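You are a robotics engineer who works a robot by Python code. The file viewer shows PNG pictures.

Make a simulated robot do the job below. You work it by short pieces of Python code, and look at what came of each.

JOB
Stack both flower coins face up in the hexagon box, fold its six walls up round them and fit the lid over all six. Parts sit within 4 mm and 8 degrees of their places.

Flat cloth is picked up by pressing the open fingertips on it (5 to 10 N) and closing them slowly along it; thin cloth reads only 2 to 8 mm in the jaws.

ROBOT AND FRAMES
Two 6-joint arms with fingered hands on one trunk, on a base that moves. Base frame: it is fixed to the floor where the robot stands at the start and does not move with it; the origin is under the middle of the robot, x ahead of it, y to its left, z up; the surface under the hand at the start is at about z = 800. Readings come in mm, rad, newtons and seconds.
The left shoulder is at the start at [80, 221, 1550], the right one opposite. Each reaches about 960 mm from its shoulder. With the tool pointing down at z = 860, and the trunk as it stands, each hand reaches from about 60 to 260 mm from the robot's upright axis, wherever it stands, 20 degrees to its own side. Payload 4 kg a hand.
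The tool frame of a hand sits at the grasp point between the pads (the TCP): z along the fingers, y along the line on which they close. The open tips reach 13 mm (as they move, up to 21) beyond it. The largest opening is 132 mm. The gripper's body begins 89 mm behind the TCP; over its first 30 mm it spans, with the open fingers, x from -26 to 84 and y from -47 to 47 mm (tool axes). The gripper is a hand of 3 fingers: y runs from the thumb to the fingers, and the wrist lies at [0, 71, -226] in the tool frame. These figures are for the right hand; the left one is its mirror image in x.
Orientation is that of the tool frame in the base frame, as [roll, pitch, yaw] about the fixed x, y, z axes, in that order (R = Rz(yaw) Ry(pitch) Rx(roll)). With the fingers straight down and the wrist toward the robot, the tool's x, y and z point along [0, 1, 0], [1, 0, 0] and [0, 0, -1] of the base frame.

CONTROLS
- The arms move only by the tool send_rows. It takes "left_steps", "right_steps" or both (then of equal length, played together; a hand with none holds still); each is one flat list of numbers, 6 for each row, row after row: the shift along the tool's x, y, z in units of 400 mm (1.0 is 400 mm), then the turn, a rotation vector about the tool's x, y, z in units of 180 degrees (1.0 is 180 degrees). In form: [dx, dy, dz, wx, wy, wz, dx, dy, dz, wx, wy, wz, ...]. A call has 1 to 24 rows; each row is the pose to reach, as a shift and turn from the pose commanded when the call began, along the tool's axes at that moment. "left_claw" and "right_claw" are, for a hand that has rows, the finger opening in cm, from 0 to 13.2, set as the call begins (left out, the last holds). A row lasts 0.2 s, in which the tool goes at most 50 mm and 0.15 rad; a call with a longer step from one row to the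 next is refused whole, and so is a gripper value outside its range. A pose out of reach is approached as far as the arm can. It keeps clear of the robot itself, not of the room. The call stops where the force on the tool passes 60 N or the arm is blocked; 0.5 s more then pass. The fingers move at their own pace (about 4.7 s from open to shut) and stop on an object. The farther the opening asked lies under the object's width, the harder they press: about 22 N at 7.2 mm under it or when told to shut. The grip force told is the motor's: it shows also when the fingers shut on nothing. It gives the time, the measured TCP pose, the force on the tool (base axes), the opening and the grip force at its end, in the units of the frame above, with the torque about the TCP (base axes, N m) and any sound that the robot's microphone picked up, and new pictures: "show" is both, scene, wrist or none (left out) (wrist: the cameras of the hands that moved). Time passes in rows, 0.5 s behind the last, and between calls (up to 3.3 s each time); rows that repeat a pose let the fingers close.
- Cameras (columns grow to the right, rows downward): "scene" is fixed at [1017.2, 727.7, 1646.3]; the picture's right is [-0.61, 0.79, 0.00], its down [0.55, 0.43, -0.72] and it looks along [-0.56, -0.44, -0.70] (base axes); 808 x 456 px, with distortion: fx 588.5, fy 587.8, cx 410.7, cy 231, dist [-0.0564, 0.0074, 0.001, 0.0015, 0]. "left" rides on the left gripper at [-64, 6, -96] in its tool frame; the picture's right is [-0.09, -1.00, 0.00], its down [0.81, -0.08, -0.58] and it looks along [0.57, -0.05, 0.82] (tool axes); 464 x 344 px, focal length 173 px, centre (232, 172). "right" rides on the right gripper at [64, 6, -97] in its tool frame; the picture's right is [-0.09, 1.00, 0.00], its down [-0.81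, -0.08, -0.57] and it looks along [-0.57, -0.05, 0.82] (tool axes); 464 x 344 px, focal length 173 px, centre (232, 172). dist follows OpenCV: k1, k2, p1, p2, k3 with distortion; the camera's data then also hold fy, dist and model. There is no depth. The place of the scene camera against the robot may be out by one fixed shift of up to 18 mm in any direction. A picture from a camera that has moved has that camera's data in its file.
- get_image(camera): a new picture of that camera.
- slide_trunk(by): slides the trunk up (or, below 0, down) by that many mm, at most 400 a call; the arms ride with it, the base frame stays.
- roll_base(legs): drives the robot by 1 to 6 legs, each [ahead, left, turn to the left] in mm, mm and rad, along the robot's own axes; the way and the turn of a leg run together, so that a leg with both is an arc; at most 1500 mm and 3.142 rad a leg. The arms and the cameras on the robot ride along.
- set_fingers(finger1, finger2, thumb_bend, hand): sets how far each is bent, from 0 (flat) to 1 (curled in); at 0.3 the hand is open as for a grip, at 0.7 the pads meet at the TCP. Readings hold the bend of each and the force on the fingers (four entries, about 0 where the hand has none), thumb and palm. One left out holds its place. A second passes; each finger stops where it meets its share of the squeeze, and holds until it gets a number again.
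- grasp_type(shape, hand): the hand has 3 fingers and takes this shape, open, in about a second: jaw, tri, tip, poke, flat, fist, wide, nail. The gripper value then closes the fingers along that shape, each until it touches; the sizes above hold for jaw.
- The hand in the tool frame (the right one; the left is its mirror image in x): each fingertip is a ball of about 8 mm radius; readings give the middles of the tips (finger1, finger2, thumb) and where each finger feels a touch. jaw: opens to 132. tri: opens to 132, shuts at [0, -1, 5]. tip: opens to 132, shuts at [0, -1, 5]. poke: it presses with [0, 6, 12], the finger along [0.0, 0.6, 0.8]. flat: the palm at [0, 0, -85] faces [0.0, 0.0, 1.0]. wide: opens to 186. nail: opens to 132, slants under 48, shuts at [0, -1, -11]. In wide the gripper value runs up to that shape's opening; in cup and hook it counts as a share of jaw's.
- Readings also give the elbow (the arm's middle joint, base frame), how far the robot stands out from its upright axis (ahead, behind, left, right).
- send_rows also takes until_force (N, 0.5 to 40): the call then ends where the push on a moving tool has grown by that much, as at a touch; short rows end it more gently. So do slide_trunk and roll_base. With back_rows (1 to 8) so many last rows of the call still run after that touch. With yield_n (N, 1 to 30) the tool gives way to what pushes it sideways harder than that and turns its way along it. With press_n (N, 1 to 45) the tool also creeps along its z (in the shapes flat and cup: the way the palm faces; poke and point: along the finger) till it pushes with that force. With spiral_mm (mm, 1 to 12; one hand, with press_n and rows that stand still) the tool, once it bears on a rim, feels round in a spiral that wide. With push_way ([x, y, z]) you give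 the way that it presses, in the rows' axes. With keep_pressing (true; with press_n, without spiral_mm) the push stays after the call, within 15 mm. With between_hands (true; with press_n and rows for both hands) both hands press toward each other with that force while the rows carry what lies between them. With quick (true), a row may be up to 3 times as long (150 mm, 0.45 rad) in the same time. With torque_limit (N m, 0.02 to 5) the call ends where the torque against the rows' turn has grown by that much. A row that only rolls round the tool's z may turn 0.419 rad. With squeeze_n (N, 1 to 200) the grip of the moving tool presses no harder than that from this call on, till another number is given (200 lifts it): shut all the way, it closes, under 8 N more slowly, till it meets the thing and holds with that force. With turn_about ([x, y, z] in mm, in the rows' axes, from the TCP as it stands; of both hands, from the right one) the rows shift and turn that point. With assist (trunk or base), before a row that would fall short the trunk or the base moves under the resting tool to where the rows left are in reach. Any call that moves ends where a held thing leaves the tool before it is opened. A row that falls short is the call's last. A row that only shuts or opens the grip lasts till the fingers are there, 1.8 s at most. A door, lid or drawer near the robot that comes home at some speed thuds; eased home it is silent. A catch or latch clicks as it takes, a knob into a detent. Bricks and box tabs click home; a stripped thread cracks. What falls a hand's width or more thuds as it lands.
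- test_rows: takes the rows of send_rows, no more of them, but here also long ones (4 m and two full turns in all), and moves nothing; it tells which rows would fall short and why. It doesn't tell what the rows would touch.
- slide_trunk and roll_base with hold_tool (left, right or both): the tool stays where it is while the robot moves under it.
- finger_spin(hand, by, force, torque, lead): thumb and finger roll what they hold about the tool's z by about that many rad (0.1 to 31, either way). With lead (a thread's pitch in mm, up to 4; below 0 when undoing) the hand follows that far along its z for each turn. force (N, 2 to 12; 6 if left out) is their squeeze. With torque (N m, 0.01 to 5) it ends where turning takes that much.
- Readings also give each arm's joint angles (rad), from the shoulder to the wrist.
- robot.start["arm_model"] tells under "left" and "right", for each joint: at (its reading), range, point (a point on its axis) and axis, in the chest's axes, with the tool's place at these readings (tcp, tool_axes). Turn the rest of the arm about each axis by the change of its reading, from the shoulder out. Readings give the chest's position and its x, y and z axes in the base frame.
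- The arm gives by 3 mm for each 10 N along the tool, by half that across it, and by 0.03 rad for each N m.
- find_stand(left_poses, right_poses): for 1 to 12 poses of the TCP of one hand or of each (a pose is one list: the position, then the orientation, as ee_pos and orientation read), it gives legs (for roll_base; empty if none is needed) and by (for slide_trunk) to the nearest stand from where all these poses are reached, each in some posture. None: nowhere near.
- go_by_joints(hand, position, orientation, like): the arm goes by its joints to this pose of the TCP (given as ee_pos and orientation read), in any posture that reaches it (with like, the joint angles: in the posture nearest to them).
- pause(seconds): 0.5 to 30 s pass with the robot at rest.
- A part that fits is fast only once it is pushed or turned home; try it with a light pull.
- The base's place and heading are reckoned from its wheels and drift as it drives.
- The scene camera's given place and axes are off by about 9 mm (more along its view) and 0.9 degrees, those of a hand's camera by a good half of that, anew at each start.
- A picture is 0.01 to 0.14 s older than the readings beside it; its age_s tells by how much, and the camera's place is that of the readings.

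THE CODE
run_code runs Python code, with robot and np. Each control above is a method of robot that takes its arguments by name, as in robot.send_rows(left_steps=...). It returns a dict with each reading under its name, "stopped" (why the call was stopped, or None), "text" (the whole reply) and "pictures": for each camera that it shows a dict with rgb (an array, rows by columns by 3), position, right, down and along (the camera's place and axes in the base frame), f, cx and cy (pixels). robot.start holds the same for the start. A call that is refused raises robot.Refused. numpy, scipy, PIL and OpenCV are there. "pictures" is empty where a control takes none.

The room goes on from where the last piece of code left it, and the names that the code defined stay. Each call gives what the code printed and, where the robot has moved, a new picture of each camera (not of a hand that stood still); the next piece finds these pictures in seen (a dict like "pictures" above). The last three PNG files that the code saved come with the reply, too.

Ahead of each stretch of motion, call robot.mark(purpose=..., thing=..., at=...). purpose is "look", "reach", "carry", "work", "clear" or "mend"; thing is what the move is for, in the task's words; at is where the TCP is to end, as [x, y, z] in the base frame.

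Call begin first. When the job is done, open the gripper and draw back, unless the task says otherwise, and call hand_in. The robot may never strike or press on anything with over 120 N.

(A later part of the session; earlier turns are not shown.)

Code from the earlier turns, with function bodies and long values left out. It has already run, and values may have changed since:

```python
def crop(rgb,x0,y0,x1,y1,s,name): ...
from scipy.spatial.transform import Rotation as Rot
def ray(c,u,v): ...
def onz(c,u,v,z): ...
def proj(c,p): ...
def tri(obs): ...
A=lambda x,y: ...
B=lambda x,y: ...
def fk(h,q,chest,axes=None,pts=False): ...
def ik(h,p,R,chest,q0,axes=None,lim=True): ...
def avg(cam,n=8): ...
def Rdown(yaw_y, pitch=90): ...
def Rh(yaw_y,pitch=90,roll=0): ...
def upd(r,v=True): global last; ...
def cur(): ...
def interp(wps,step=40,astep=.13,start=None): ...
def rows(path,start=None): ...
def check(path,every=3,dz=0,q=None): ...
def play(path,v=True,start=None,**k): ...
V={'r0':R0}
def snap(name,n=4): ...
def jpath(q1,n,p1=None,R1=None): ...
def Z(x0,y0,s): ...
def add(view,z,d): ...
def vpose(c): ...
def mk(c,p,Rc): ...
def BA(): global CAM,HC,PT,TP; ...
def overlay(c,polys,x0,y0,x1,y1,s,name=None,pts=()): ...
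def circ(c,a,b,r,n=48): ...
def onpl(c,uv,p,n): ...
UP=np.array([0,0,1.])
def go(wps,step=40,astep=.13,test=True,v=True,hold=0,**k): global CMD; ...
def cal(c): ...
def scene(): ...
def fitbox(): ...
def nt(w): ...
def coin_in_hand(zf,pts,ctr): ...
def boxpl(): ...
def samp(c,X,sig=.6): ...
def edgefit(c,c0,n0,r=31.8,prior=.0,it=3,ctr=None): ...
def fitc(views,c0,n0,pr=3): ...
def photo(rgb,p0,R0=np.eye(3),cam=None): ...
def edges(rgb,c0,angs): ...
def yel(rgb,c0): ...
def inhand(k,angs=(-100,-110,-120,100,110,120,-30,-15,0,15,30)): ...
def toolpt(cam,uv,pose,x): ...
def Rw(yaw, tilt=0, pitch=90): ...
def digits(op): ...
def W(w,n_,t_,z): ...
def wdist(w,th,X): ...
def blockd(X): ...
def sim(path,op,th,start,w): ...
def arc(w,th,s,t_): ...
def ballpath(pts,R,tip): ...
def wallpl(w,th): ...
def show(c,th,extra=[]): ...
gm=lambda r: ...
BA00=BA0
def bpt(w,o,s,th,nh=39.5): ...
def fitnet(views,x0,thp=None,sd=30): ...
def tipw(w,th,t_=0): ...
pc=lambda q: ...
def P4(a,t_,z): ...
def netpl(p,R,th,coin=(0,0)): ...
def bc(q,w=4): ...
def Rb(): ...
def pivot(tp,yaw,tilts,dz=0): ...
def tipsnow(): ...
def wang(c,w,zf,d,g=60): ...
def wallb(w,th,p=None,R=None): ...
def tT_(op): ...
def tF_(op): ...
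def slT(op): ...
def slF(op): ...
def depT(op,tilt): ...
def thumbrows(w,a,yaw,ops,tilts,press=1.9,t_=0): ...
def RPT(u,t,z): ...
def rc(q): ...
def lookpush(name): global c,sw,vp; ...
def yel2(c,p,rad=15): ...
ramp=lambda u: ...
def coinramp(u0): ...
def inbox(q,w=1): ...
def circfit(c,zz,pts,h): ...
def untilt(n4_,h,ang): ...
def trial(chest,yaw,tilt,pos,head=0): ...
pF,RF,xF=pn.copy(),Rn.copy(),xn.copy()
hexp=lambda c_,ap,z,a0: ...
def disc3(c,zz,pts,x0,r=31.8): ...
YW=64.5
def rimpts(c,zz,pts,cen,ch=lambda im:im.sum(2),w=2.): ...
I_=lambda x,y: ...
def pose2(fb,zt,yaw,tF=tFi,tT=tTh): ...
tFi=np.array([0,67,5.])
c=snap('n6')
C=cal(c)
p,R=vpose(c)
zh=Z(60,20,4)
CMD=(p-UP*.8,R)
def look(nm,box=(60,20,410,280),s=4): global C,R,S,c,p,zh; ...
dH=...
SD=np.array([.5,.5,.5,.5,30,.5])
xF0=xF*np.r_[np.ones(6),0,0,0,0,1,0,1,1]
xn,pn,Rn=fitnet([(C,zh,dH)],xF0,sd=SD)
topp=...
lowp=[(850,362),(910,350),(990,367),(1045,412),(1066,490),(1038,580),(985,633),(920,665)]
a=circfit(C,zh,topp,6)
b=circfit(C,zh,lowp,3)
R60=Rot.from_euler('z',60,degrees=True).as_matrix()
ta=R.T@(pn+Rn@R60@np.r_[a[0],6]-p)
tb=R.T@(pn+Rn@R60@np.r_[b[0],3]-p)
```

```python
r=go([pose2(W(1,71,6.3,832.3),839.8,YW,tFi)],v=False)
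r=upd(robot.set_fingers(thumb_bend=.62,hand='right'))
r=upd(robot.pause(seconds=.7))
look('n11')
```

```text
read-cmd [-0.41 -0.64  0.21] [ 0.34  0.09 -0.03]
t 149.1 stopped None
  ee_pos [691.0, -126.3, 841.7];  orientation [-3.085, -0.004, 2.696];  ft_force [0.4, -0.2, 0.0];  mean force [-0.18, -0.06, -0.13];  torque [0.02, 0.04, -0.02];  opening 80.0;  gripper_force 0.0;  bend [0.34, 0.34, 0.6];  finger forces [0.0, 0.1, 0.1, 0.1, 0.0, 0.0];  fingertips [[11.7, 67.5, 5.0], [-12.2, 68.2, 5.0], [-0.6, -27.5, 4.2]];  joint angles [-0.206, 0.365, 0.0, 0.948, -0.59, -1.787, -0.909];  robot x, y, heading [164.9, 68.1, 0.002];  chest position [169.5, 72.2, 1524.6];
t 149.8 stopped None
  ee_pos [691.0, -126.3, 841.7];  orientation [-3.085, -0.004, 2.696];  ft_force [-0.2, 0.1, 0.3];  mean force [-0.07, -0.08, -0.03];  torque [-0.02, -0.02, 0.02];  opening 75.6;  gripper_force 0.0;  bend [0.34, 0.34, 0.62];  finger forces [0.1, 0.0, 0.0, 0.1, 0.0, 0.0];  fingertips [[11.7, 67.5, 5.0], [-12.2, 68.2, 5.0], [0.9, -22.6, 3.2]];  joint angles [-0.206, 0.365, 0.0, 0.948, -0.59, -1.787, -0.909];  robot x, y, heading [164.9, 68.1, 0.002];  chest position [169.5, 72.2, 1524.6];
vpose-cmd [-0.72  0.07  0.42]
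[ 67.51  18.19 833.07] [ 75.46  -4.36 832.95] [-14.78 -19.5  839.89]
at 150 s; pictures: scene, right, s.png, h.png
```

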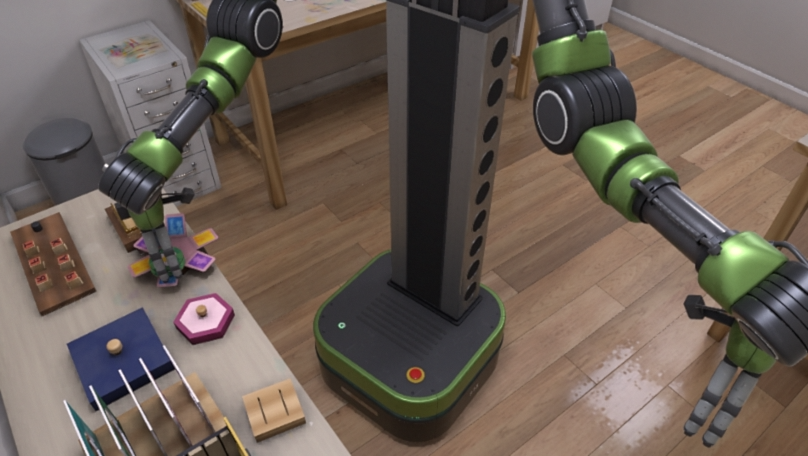

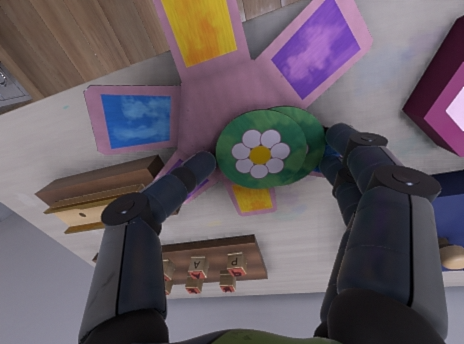

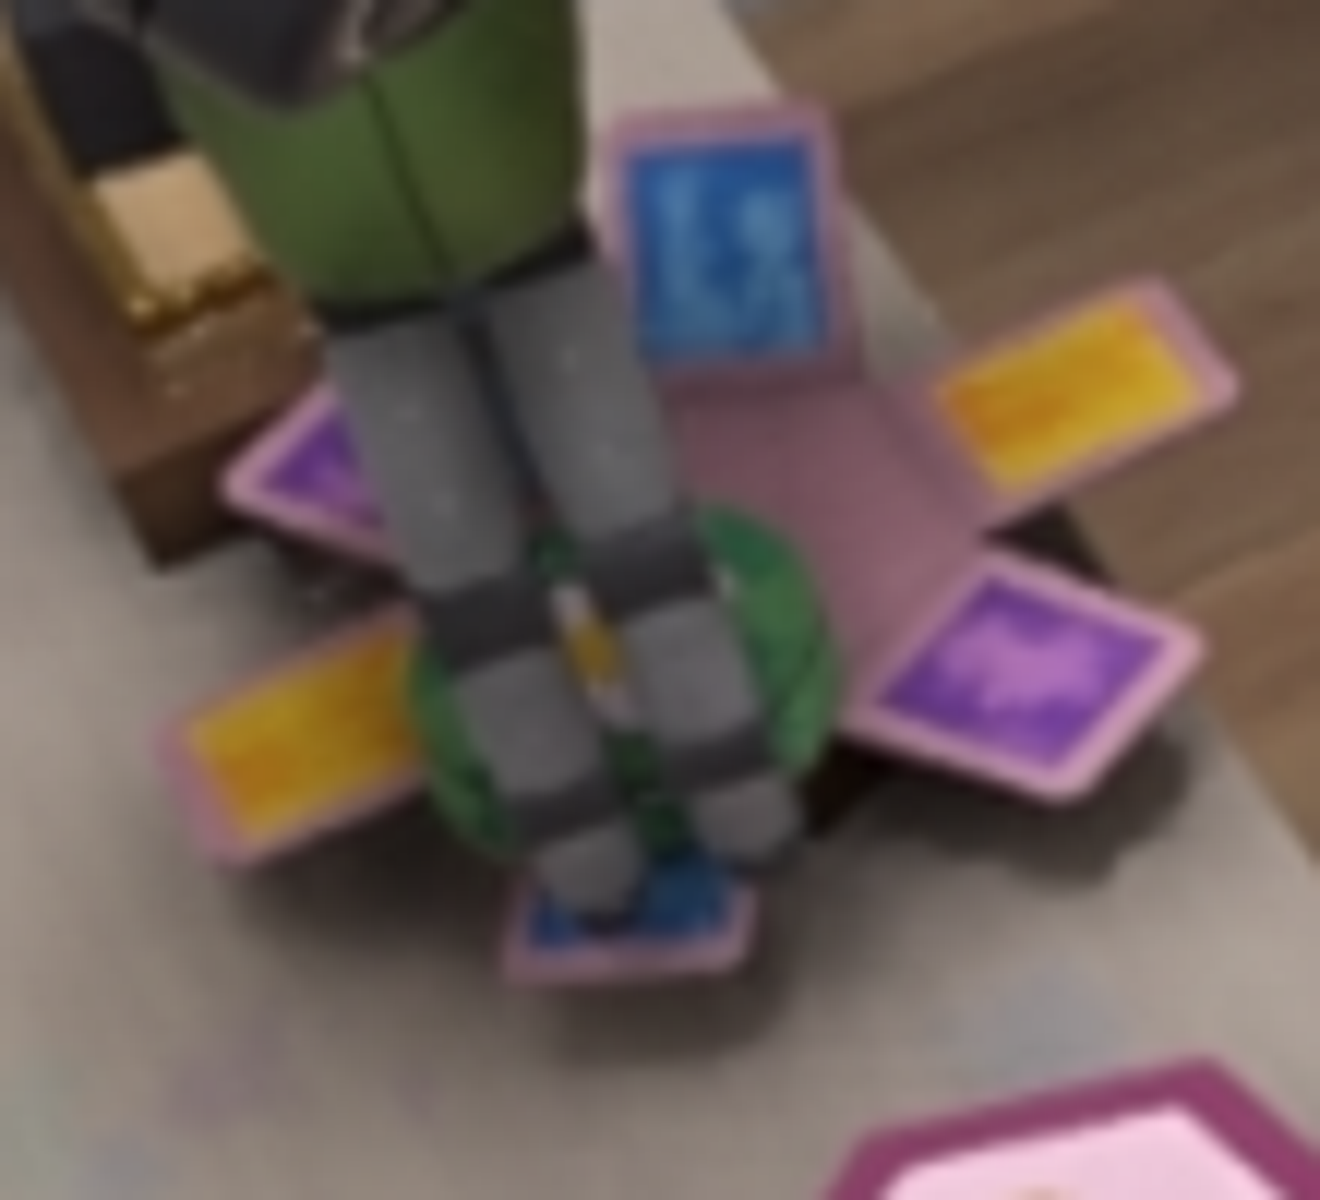

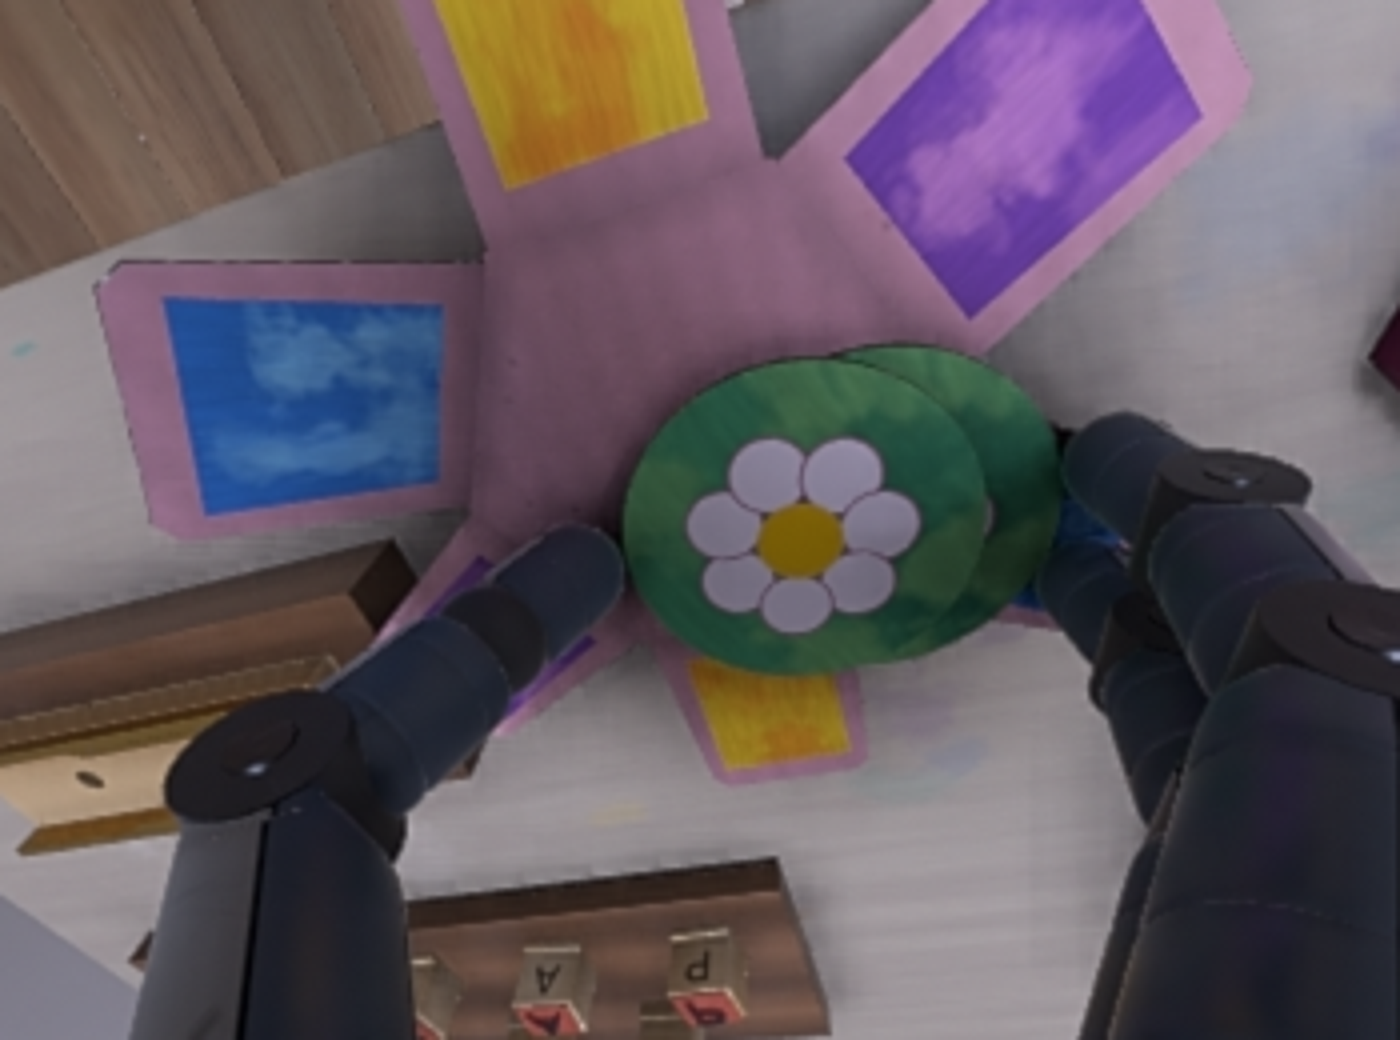

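```python
r=go([pose2(W(1,71,6.6,832.3),837.0,YW,tFi)],v=False)
r=upd(robot.set_fingers(thumb_bend=.66,hand='right'))
r=upd(robot.set_fingers(thumb_bend=.70,hand='right'))
r=upd(robot.pause(seconds=.5))
look('n12')
```

```text
read-cmd [-1.4  -0.46  0.82] [-0.05  0.28  0.03]
t 151.6 stopped None
  ee_pos [689.9, -126.0, 840.4];  orientation [-3.103, -0.004, 2.697];  ft_force [-0.1, -0.2, 1.4];  mean force [-0.3, 0.04, 1.06];  torque [-0.05, -0.04, 0.0];  opening 74.4;  gripper_force 0.6;  bend [0.34, 0.34, 0.63];  finger forces [0.1, 0.2, 0.0, 0.1, 0.9, 0.0];  fingertips [[11.7, 67.5, 5.0], [-12.2, 68.2, 5.0], [0.2, -21.6, 3.5]];  touch [None, None, [-2.0, -22.6, 15.1]];  joint angles [-0.199, 0.354, 0.0, 0.963, -0.579, -1.775, -0.915];  robot x, y, heading [164.9, 68.1, 0.002];  chest position [169.3, 72.3, 1524.6];
t 152.5 stopped None
  ee_pos [689.9, -126.0, 840.4];  orientation [-3.103, -0.004, 2.697];  ft_force [-0.6, -0.5, 0.8];  mean force [-0.19, -0.02, 1.0];  torque [0.01, 0.0, 0.0];  opening 73.3;  gripper_force 0.6;  bend [0.34, 0.34, 0.63];  finger forces [0.1, 0.3, 0.1, 0.0, 1.1, 0.1];  fingertips [[11.7, 67.5, 5.0], [-12.2, 68.2, 5.0], [-0.2, -20.3, 4.4]];  touch [None, None, [-2.5, -22.6, 15.0]];  joint angles [-0.199, 0.354, 0.0, 0.963, -0.579, -1.775, -0.915];  robot x, y, heading [164.9, 68.1, 0.002];  chest position [169.3, 72.3, 1524.6];
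t 153.0 stopped None
  ee_pos [689.9, -126.0, 840.4];  orientation [-3.103, -0.004, 2.697];  ft_force [0.3, 0.1, 1.9];  mean force [0.04, 0.25, 1.04];  torque [-0.02, 0.04, 0.02];  opening 73.3;  gripper_force 0.8;  bend [0.34, 0.34, 0.63];  finger forces [0.0, 0.2, 0.0, 0.0, 0.9, 0.0];  fingertips [[11.7, 67.5, 5.0], [-12.2, 68.2, 5.0], [-0.2, -20.3, 4.4]];  touch [None, None, [-2.5, -21.8, 14.3]];  joint angles [-0.199, 0.354, 0.0, 0.963, -0.579, -1.775, -0.915];  robot x, y, heading [164.9, 68.1, 0.002];  chest position [169.3, 72.3, 1524.6];
vpose-cmd [-1.5  -0.16  0.63]
[ 66.76  18.87 832.79] [ 74.7   -3.68 832.67] [-13.16 -19.19 836.69]
at 153 s; pictures: scene, s.png, h.png
```

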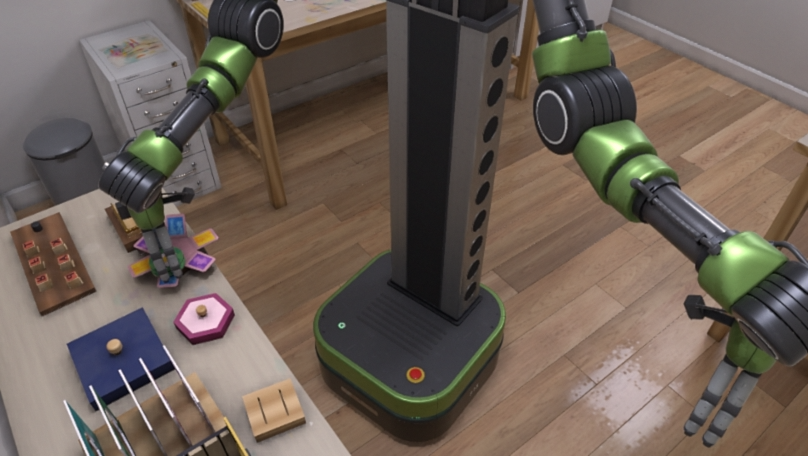

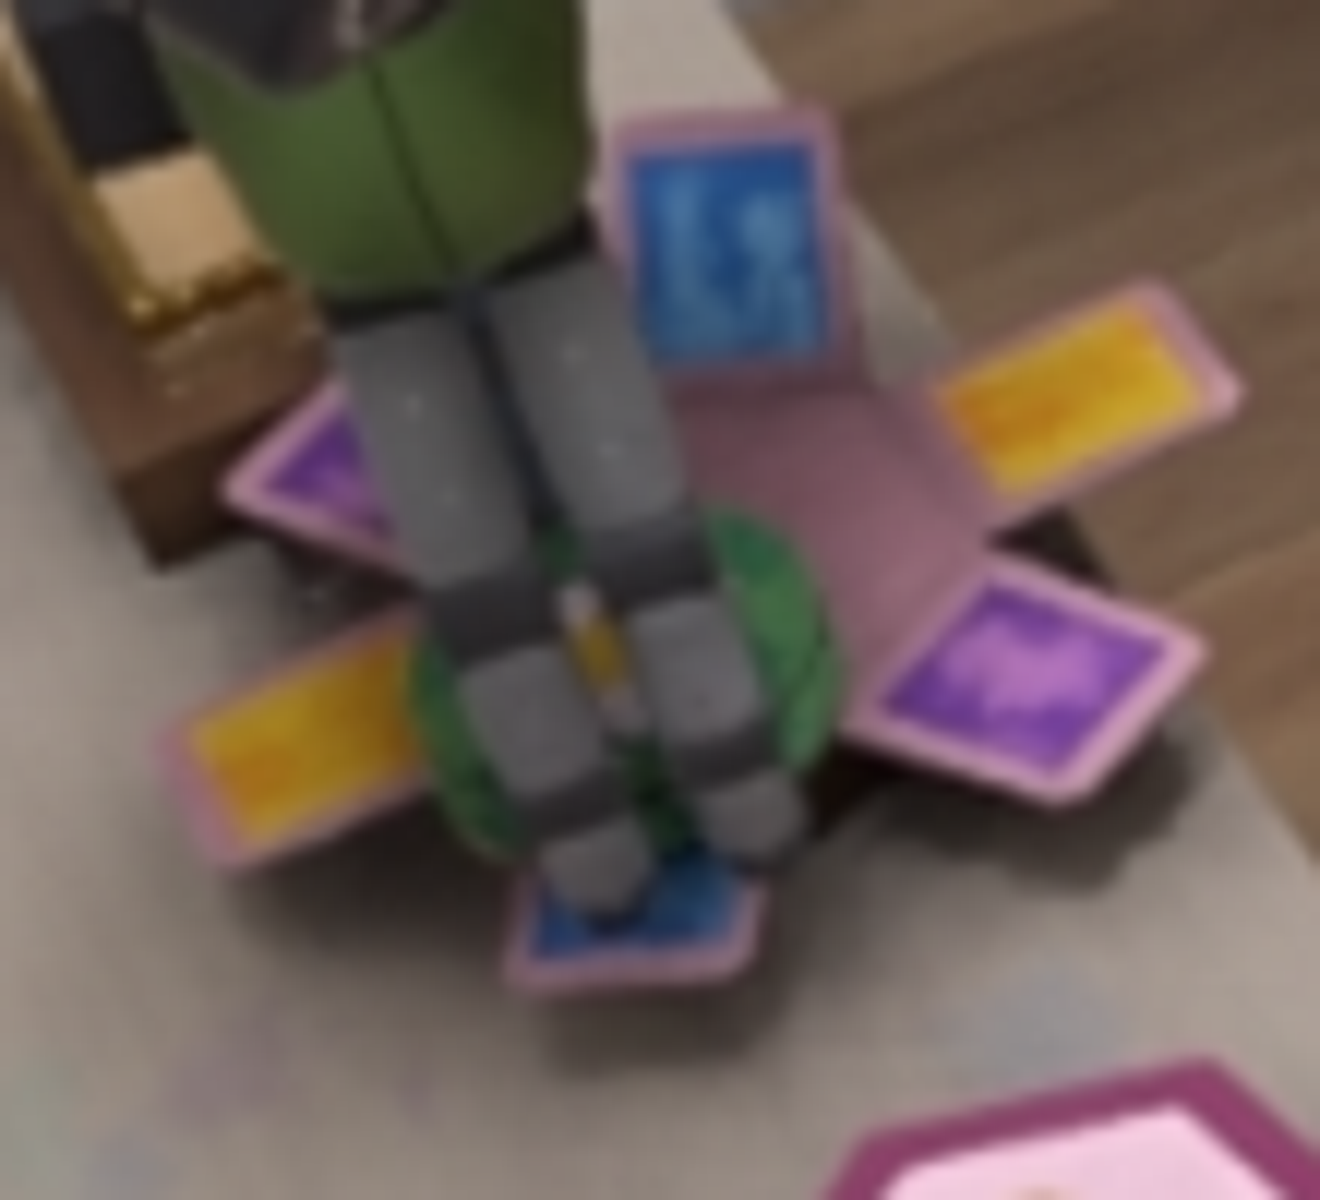

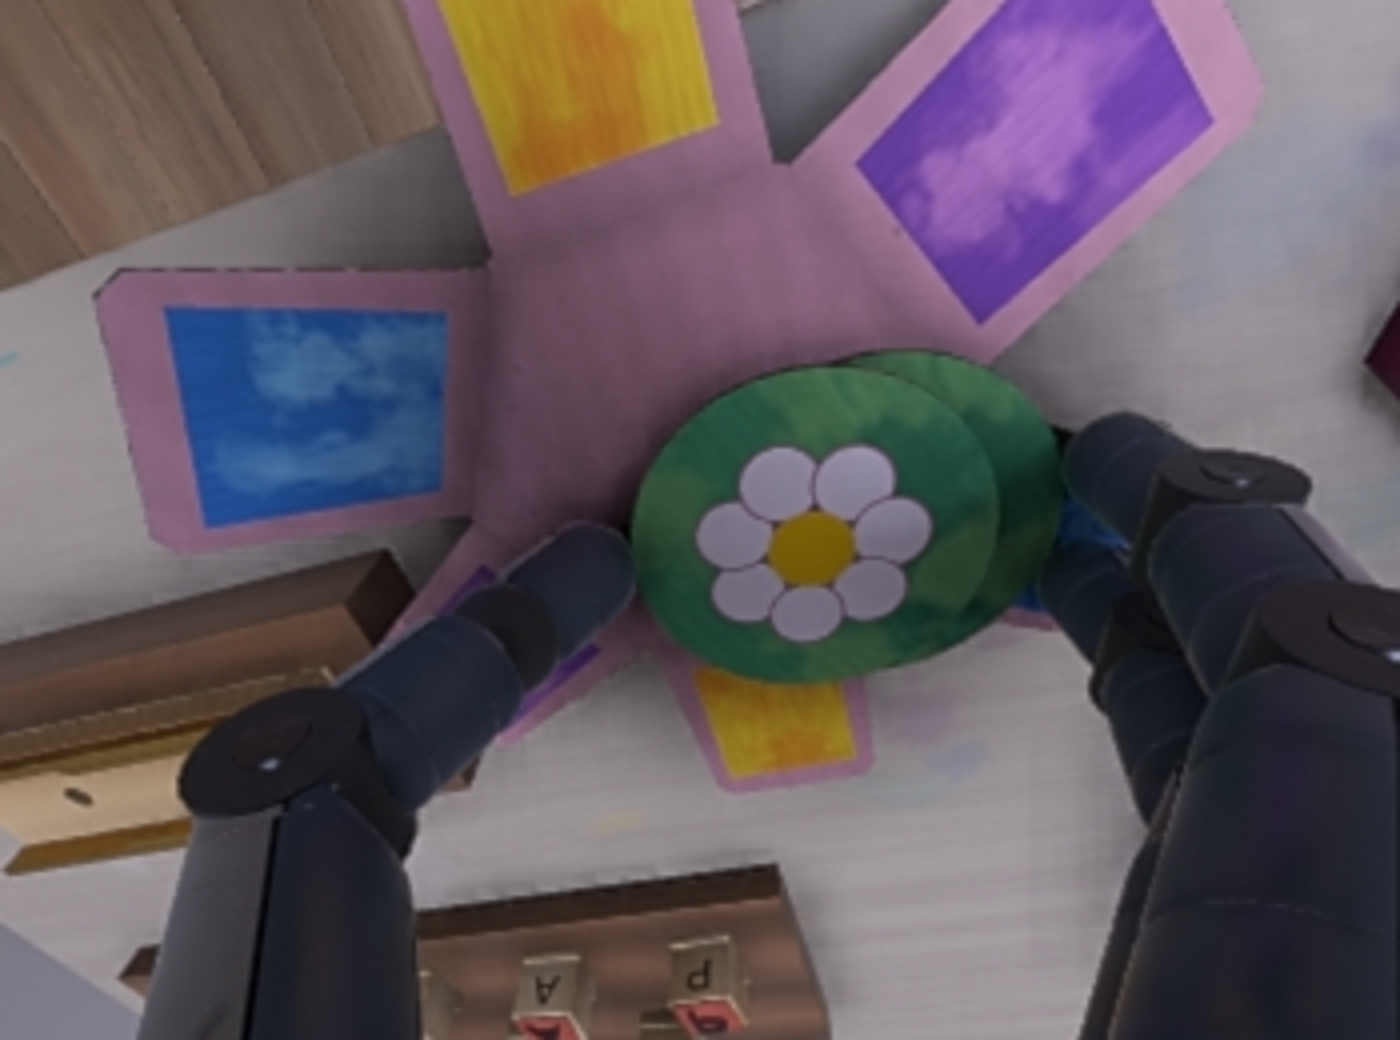

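```python
r=upd(robot.set_fingers(finger1=.405,finger2=.405,hand='right'))
r=upd(robot.pause(seconds=.7))
look('n13')
```

```text
t 154.4 stopped None
  ee_pos [689.9, -126.0, 840.5];  orientation [-3.103, -0.004, 2.697];  ft_force [-0.4, 0.3, 1.4];  mean force [-0.3, -0.31, 1.36];  torque [0.0, 0.03, 0.01];  opening 67.5;  gripper_force 1.3;  bend [0.38, 0.36, 0.63];  finger forces [0.5, 0.0, 0.0, 0.0, 0.9, 0.0];  fingertips [[11.8, 61.1, 5.4], [-12.8, 63.8, 6.6], [-0.2, -20.3, 4.4]];  touch [[12.2, 61.8, 11.3], None, [-1.9, -21.6, 13.8]];  joint angles [-0.199, 0.354, 0.0, 0.963, -0.579, -1.775, -0.915];  robot x, y, heading [164.9, 68.1, 0.002];  chest position [169.3, 72.3, 1524.6];
t 155.2 stopped None
  ee_pos [689.9, -126.0, 840.5];  orientation [-3.103, -0.004, 2.697];  ft_force [-0.3, -0.4, 1.2];  mean force [-0.09, -0.11, 1.24];  torque [0.02, 0.0, 0.01];  opening 63.1;  gripper_force 0.4;  bend [0.4, 0.37, 0.63];  finger forces [0.4, 0.1, 0.0, 0.0, 0.8, 0.0];  fingertips [[12.4, 56.9, 5.2], [-11.9, 63.7, 5.8], [-0.2, -20.3, 4.4]];  touch [[15.6, 59.4, 12.6], None, [-1.2, -20.8, 15.0]];  joint angles [-0.199, 0.354, 0.0, 0.963, -0.579, -1.775, -0.915];  robot x, y, heading [164.9, 68.1, 0.002];  chest position [169.3, 72.3, 1524.6];
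vpose-cmd [-1.5  -0.15  0.68]
[ 56.45  16.32 833.06] [ 70.3   -4.76 832.1 ] [-13.16 -19.18 836.73]
at 155 s; pictures: scene, right, s.png, h.png
```

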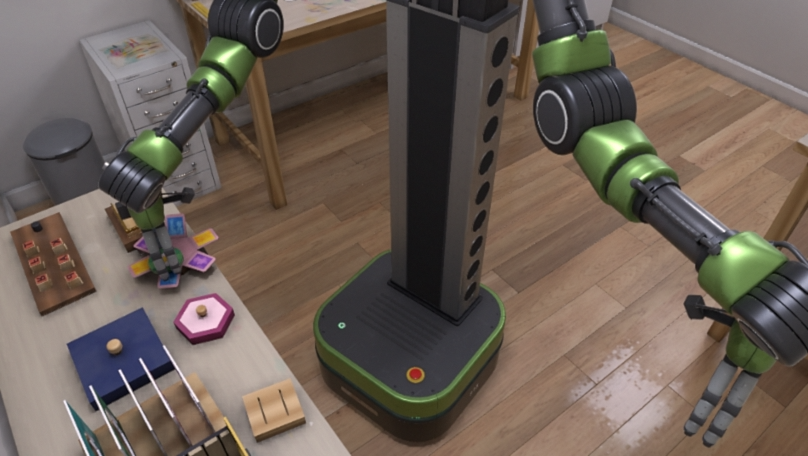

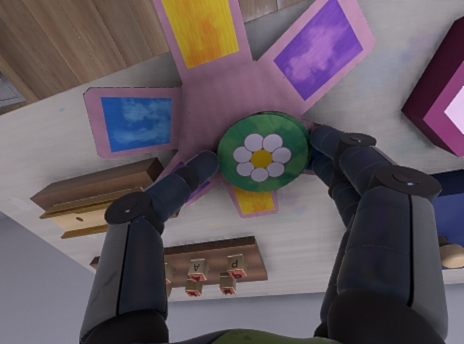

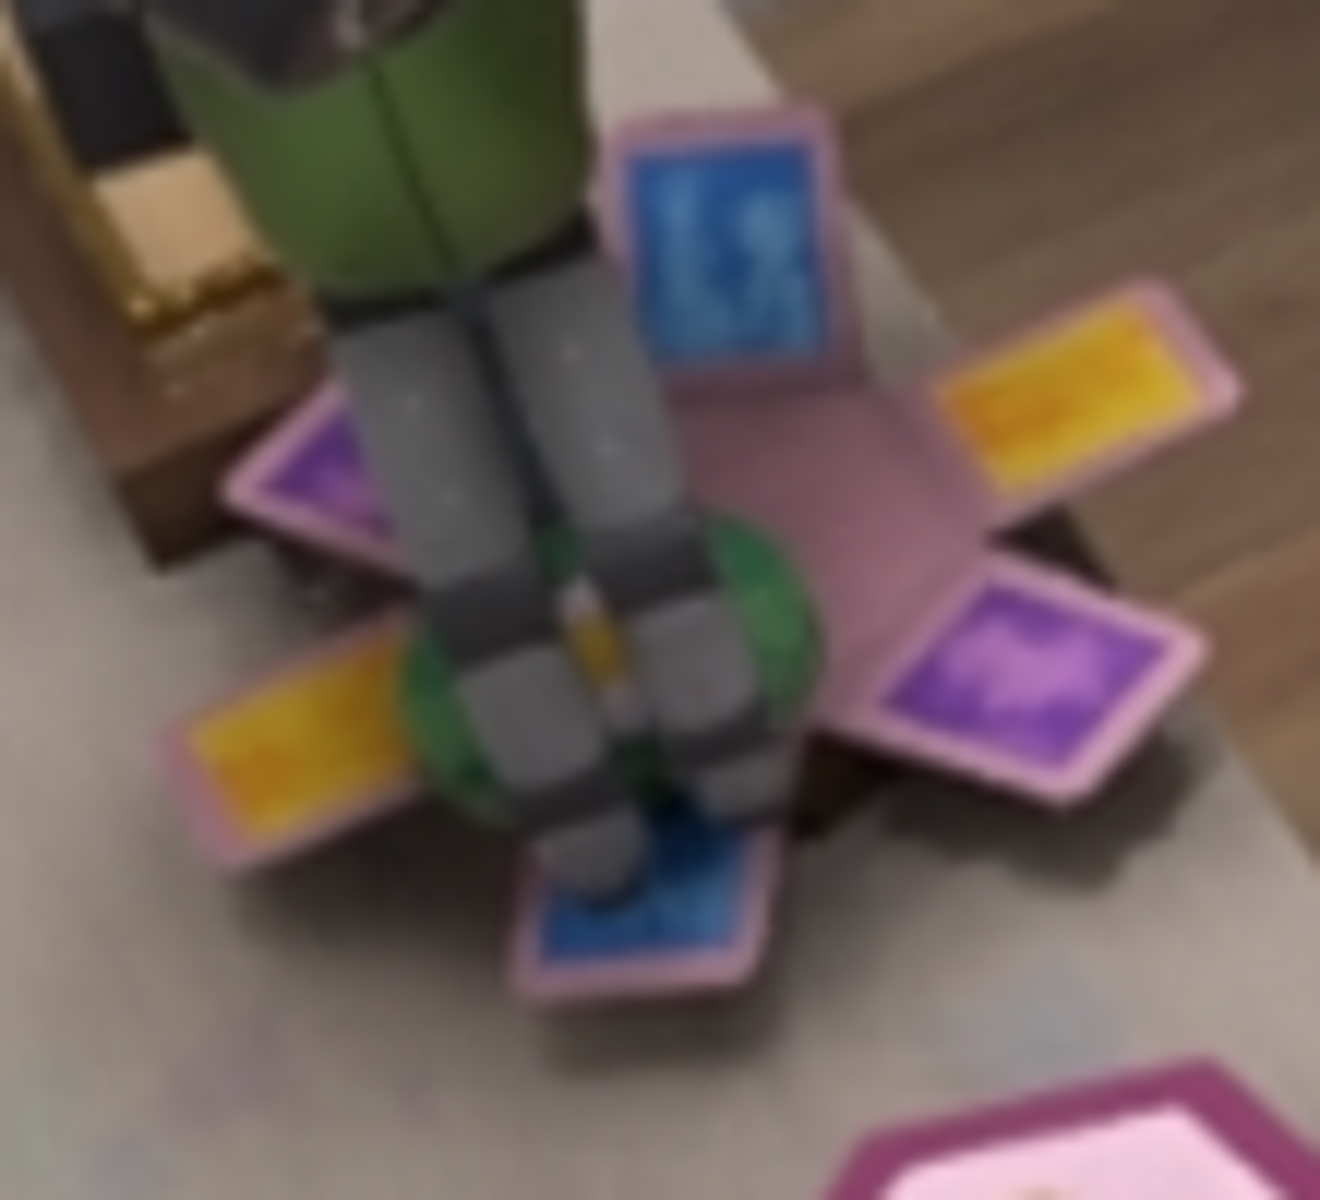

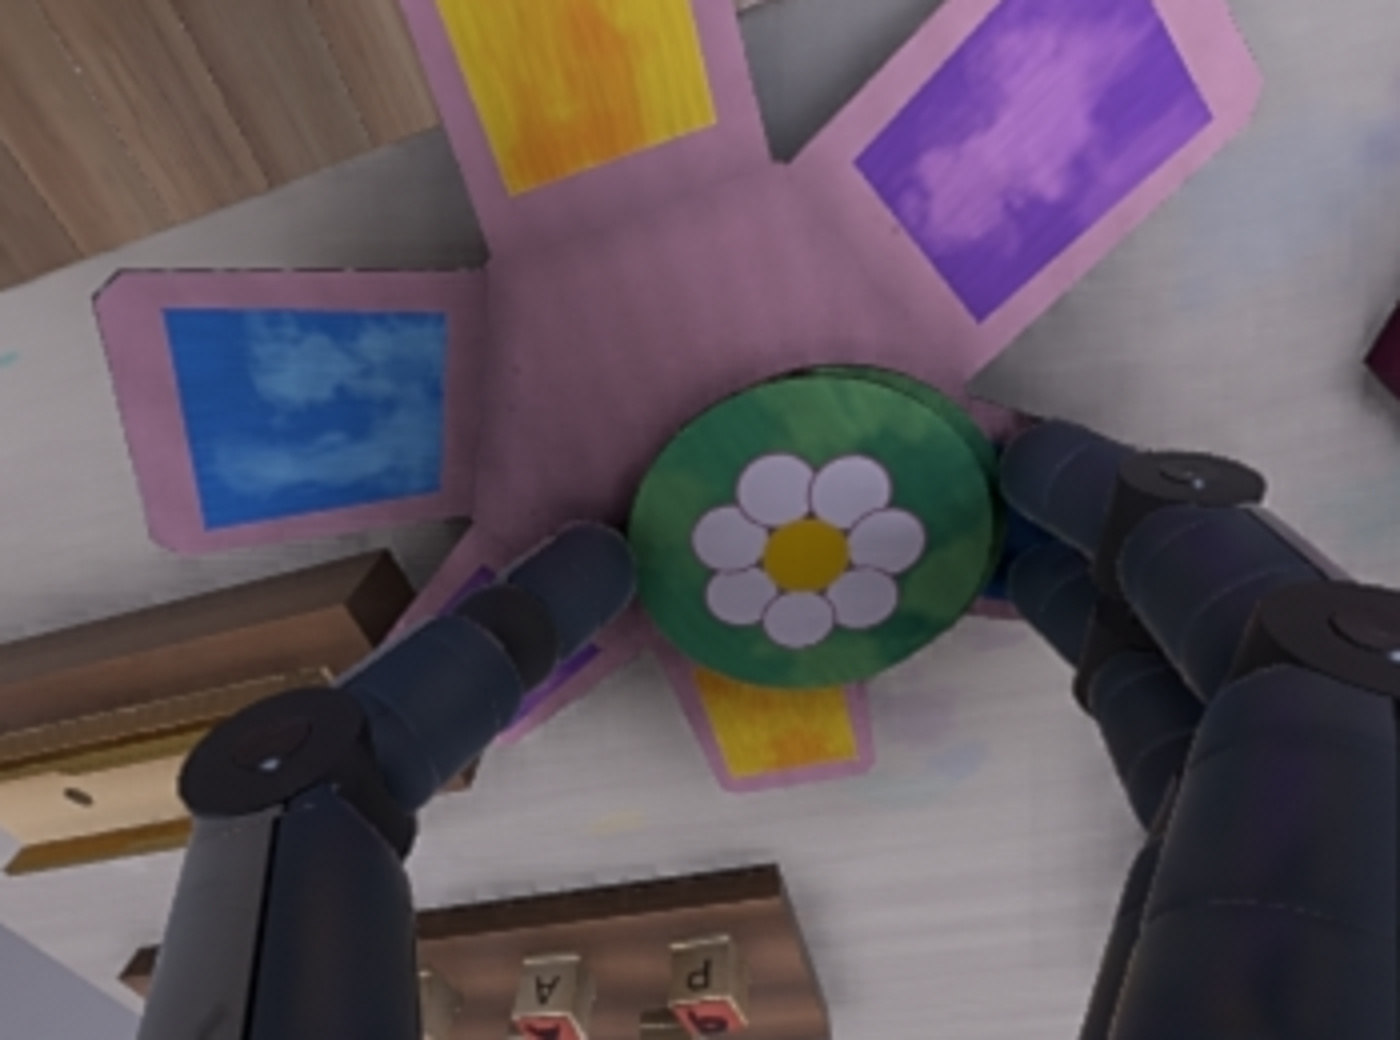

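```python
r=upd(robot.set_fingers(finger2=.405,hand='right'))
look('n14')
dH={(3,0,1):(513,197),(3,0,-1):(719,122),(2,0,1):(853,161),(2,0,-1):(980,324),(2,1,-1):(1214,118),(4,0,-1):(448,312),(4,0,1):(442,491),(4,1,1):(205,530),(4,1,-1):(162,308),(0,1,-1):(733,779),(0,1,1):(858,757),(5,0,1):(602,650),(5,0,-1):(488,566),'c':(806,554)}
xn,pn,Rn=fitnet([(cal(V['n13']),zh,dH)],xF0,sd=SD)
```

```text
t 156.4 stopped None
  ee_pos [689.9, -126.0, 840.5];  orientation [-3.103, -0.004, 2.697];  ft_force [-0.2, 0.2, 0.8];  mean force [-0.1, -0.02, 1.17];  torque [0.0, 0.0, 0.0];  opening 63.2;  gripper_force 0.7;  bend [0.4, 0.39, 0.63];  finger forces [0.5, 0.1, 0.0, 0.1, 0.9, 0.0];  fingertips [[12.4, 56.9, 5.2], [-12.7, 60.0, 4.6], [-0.2, -20.3, 4.4]];  touch [[14.9, 58.1, 13.3], None, [-0.9, -21.5, 13.7]];  joint angles [-0.199, 0.354, 0.0, 0.963, -0.579, -1.775, -0.915];  robot x, y, heading [164.9, 68.1, 0.002];  chest position [169.3, 72.3, 1524.6];
vpose-cmd [-1.5  -0.15  0.68]
[ 56.45  16.32 833.06] [ 67.07  -6.64 833.44] [-13.16 -19.18 836.73] centre [ 676.45 -118.64  827.01] shift [-12.75  -5.27   0.51] tilt 0.7 toward 53.0 rot [-0.51  0.42  5.54] walls [ 0.04  0.   -0.02  0.   45.9  -0.02] coin [19.78 13.57] rms 0.32
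at 156 s; pictures: scene, s.png, h.png
```

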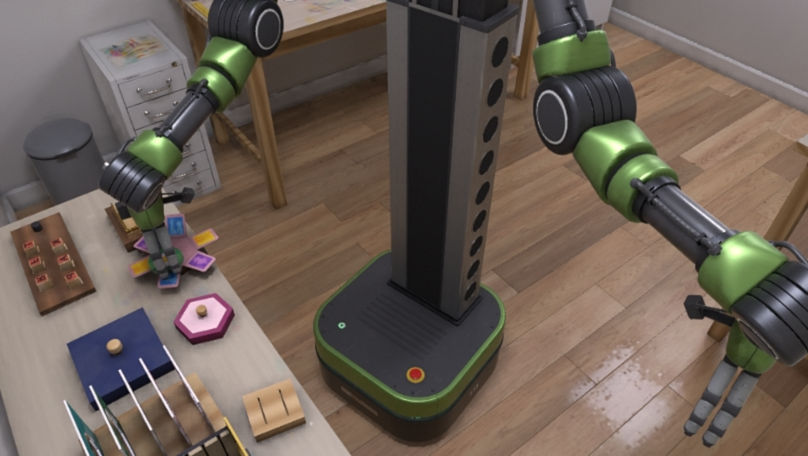

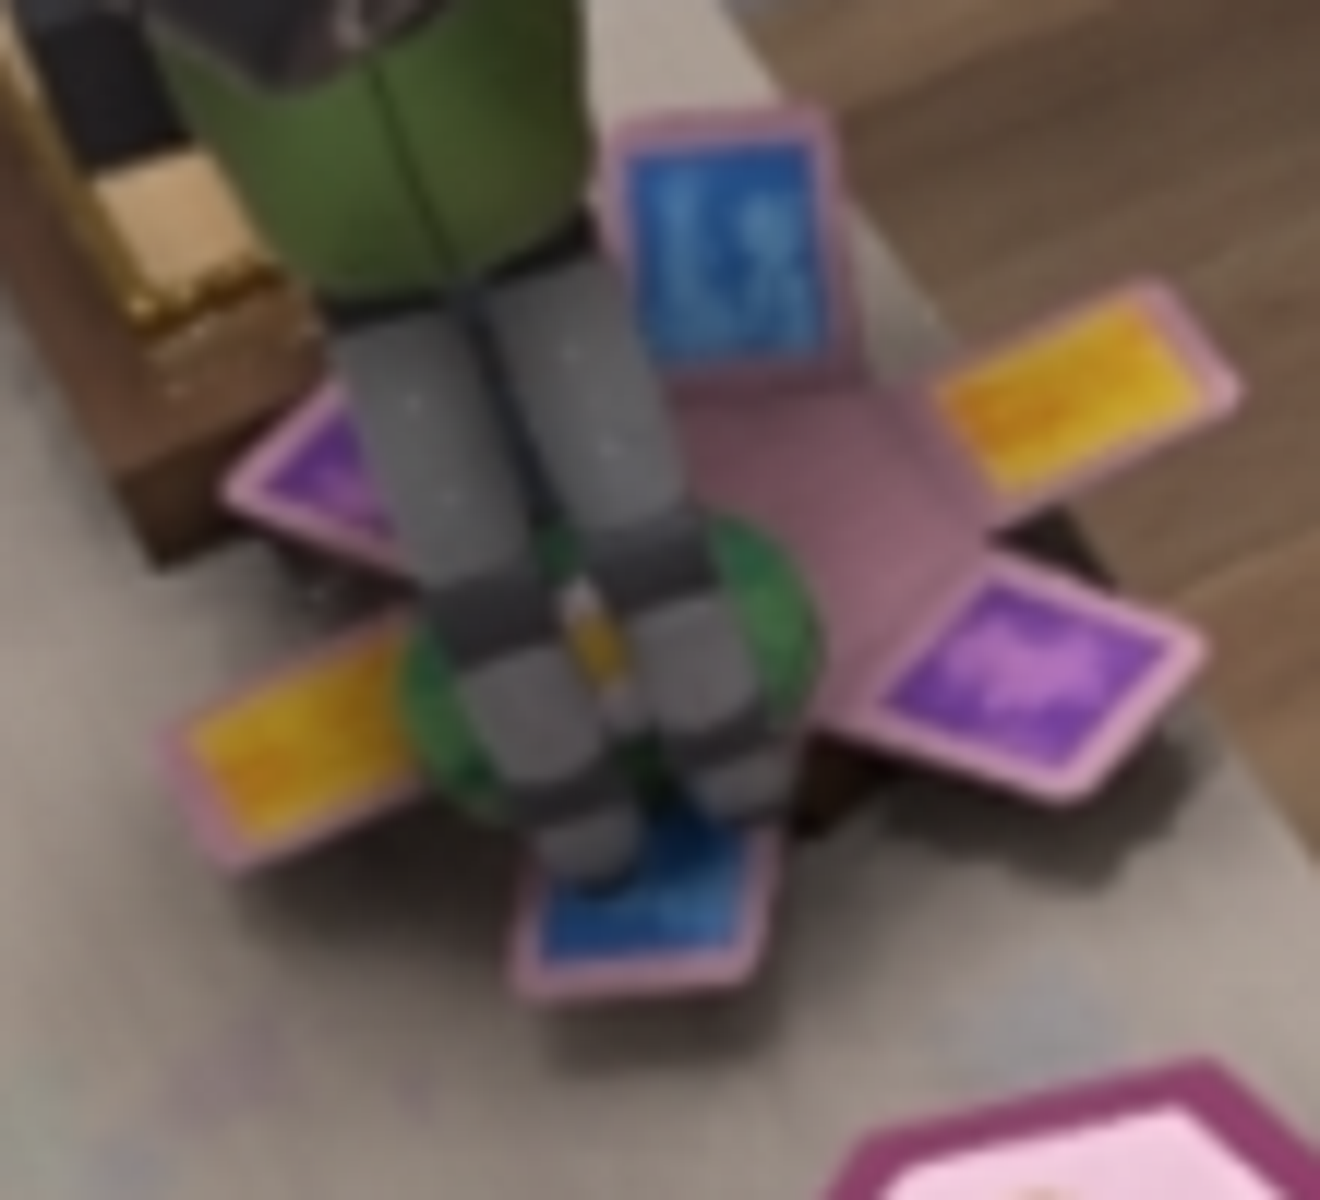

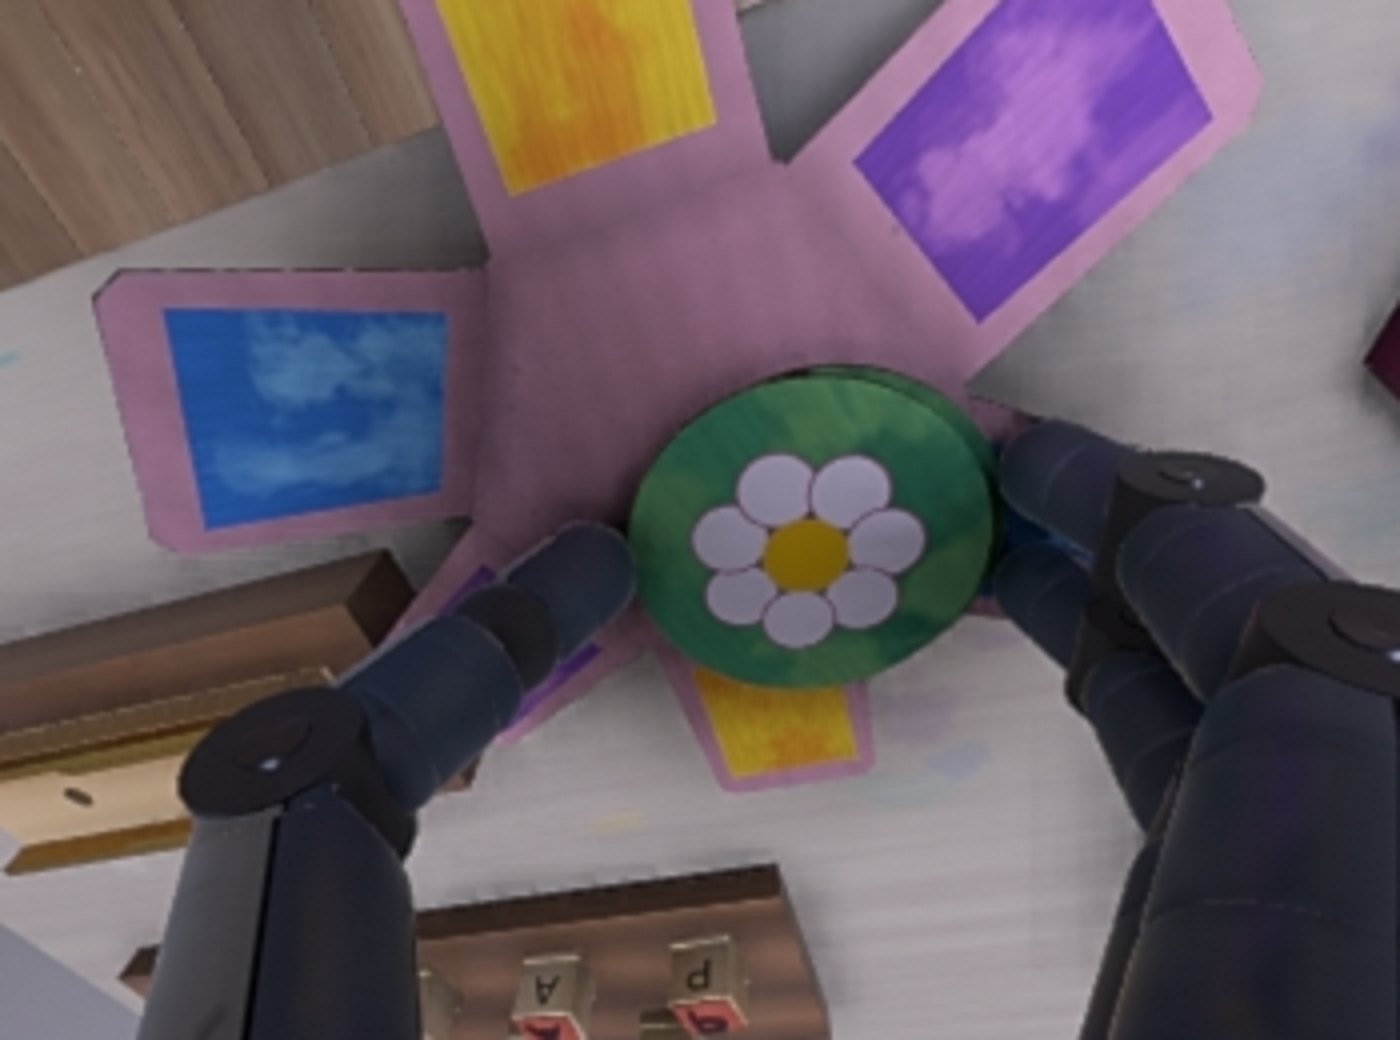

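```python
BC=np.array([pn[0],pn[1],826.5]);BA0=BA00+np.degrees(xn[5])
b=circfit(C,zh,[(830,365),(880,370),(940,398),(985,445),(1003,510),(998,550)],3);print(b,R60[:2,:2].T@xn[12:])
cw=pn+Rn@np.r_[xn[12:],0];cw[2]=0;ctr=BC*[1,1,0]
dirv=lambda a:np.array([np.cos(np.radians(a)),np.sin(np.radians(a)),0])
CMD=(p-UP*.3,CMD[1])
tFi=np.array([0,60.5,5.]);tTh=np.array([0,-23,4.])
ya=np.degrees(np.arctan2(*(cw-ctr)[[1,0]]));print(ya)
robot.mark(purpose='mend',thing='flower coins',at=(ctr-dirv(ya)*23+UP*841).tolist())
r=upd(robot.set_fingers(finger1=.383,finger2=.383,thumb_bend=.615,hand='right'))
wps=[pose2(cw+dirv(YW)*41.3+UP*835.6,840,YW,tFi,tTh)]
wps+=[pose2(cw+dirv(a)*41+UP*835.6,840,a,tFi,tTh) for a in np.linspace(YW,ya+3,8)[1:]]
wps+=[pose2(cw+dirv(ya+3)*38+UP*834.6,839.5,ya+3,tFi,tTh),pose2(ctr+(cw-ctr)*.25+dirv(ya+3)*36.8+UP*835.1,839.5,ya+3,tFi,tTh)+(2.5,)]
r=go(wps);look('n15')
```

```text
(array([24.34, -9.6 ]), array([ 0.3 ,  0.11, -0.33, -0.21,  0.04,  0.3 ])) [ 21.64 -10.34]
19.643208432161018
t 157.5 stopped None
  ee_pos [689.8, -126.0, 840.2];  orientation [-3.103, -0.004, 2.697];  ft_force [0.7, 0.6, 0.4];  mean force [0.11, 0.26, 0.81];  torque [0.0, 0.04, 0.02];  opening 68.9;  gripper_force 0.0;  bend [0.39, 0.38, 0.61];  finger forces [0.2, 0.0, 0.1, 0.0, 0.2, 0.0];  fingertips [[12.0, 59.8, 4.9], [-12.7, 60.0, 4.6], [0.6, -22.4, 3.8]];  joint angles [-0.199, 0.354, 0.0, 0.963, -0.579, -1.775, -0.915];  robot x, y, heading [164.9, 68.1, 0.002];  chest position [169.4, 72.2, 1524.6];
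right hand would fall short: row 16, 17 (row 16: joint 5 at its end (1 is at the shoulder); short by 4.0 mm and 0.0 rad; the last pose is in reach with the trunk moved by 50.0 mm; with assist the robot looks for a place from which the rows are in reach)
right fingertips at the last pose, as now bent (base frame): [[711.0, -92.0, 836.0], [720.0, -114.0, 836.0], [639.0, -135.0, 840.0]]
0 [ 691. -128.  843.] [-0.2   0.36  0.    0.95 -0.58 -1.78 -0.92] 0.0
2 [ 687. -126.  843.] [-0.18  0.4   0.    0.9  -0.49 -1.86 -0.74] 0.0
4 [ 684. -123.  843.] [-0.16  0.43  0.    0.85 -0.38 -1.92 -0.56] 0.0
6 [ 682. -120.  843.] [-0.14  0.45  0.    0.81 -0.26 -1.96 -0.38] 0.0
8 [ 679. -119.  842.] [-0.13  0.46  0.    0.8  -0.2  -1.98 -0.28] 0.0
10 [ 674. -121.  842.] [-0.13  0.43  0.    0.84 -0.2  -1.99 -0.29] 0.0
12 [ 670. -122.  842.] [-0.12  0.41  0.    0.87 -0.2  -2.   -0.29] 0.0
14 [ 665. -124.  843.] [-0.12  0.39  0.    0.91 -0.21 -2.01 -0.3 ] 0.0
16 [ 660. -126.  843.] [-0.12  0.37  0.    0.94 -0.21 -2.02 -0.3 ] 0.0
Traceback (most recent call last):
  File "code99", line 13, in <module>
    r=go(wps);look('n15')
  File "code15", line 8, in go
    if not t['text'].startswith('every row'): print(t['text']);check(path,2);raise RuntimeError('out of reach')
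                                                                             ^^^^^^^^^^^^^^^^^^^^^^^^^^^^^^^^^^
RuntimeError: out of reach
at 158 s; pictures: scene, right
```

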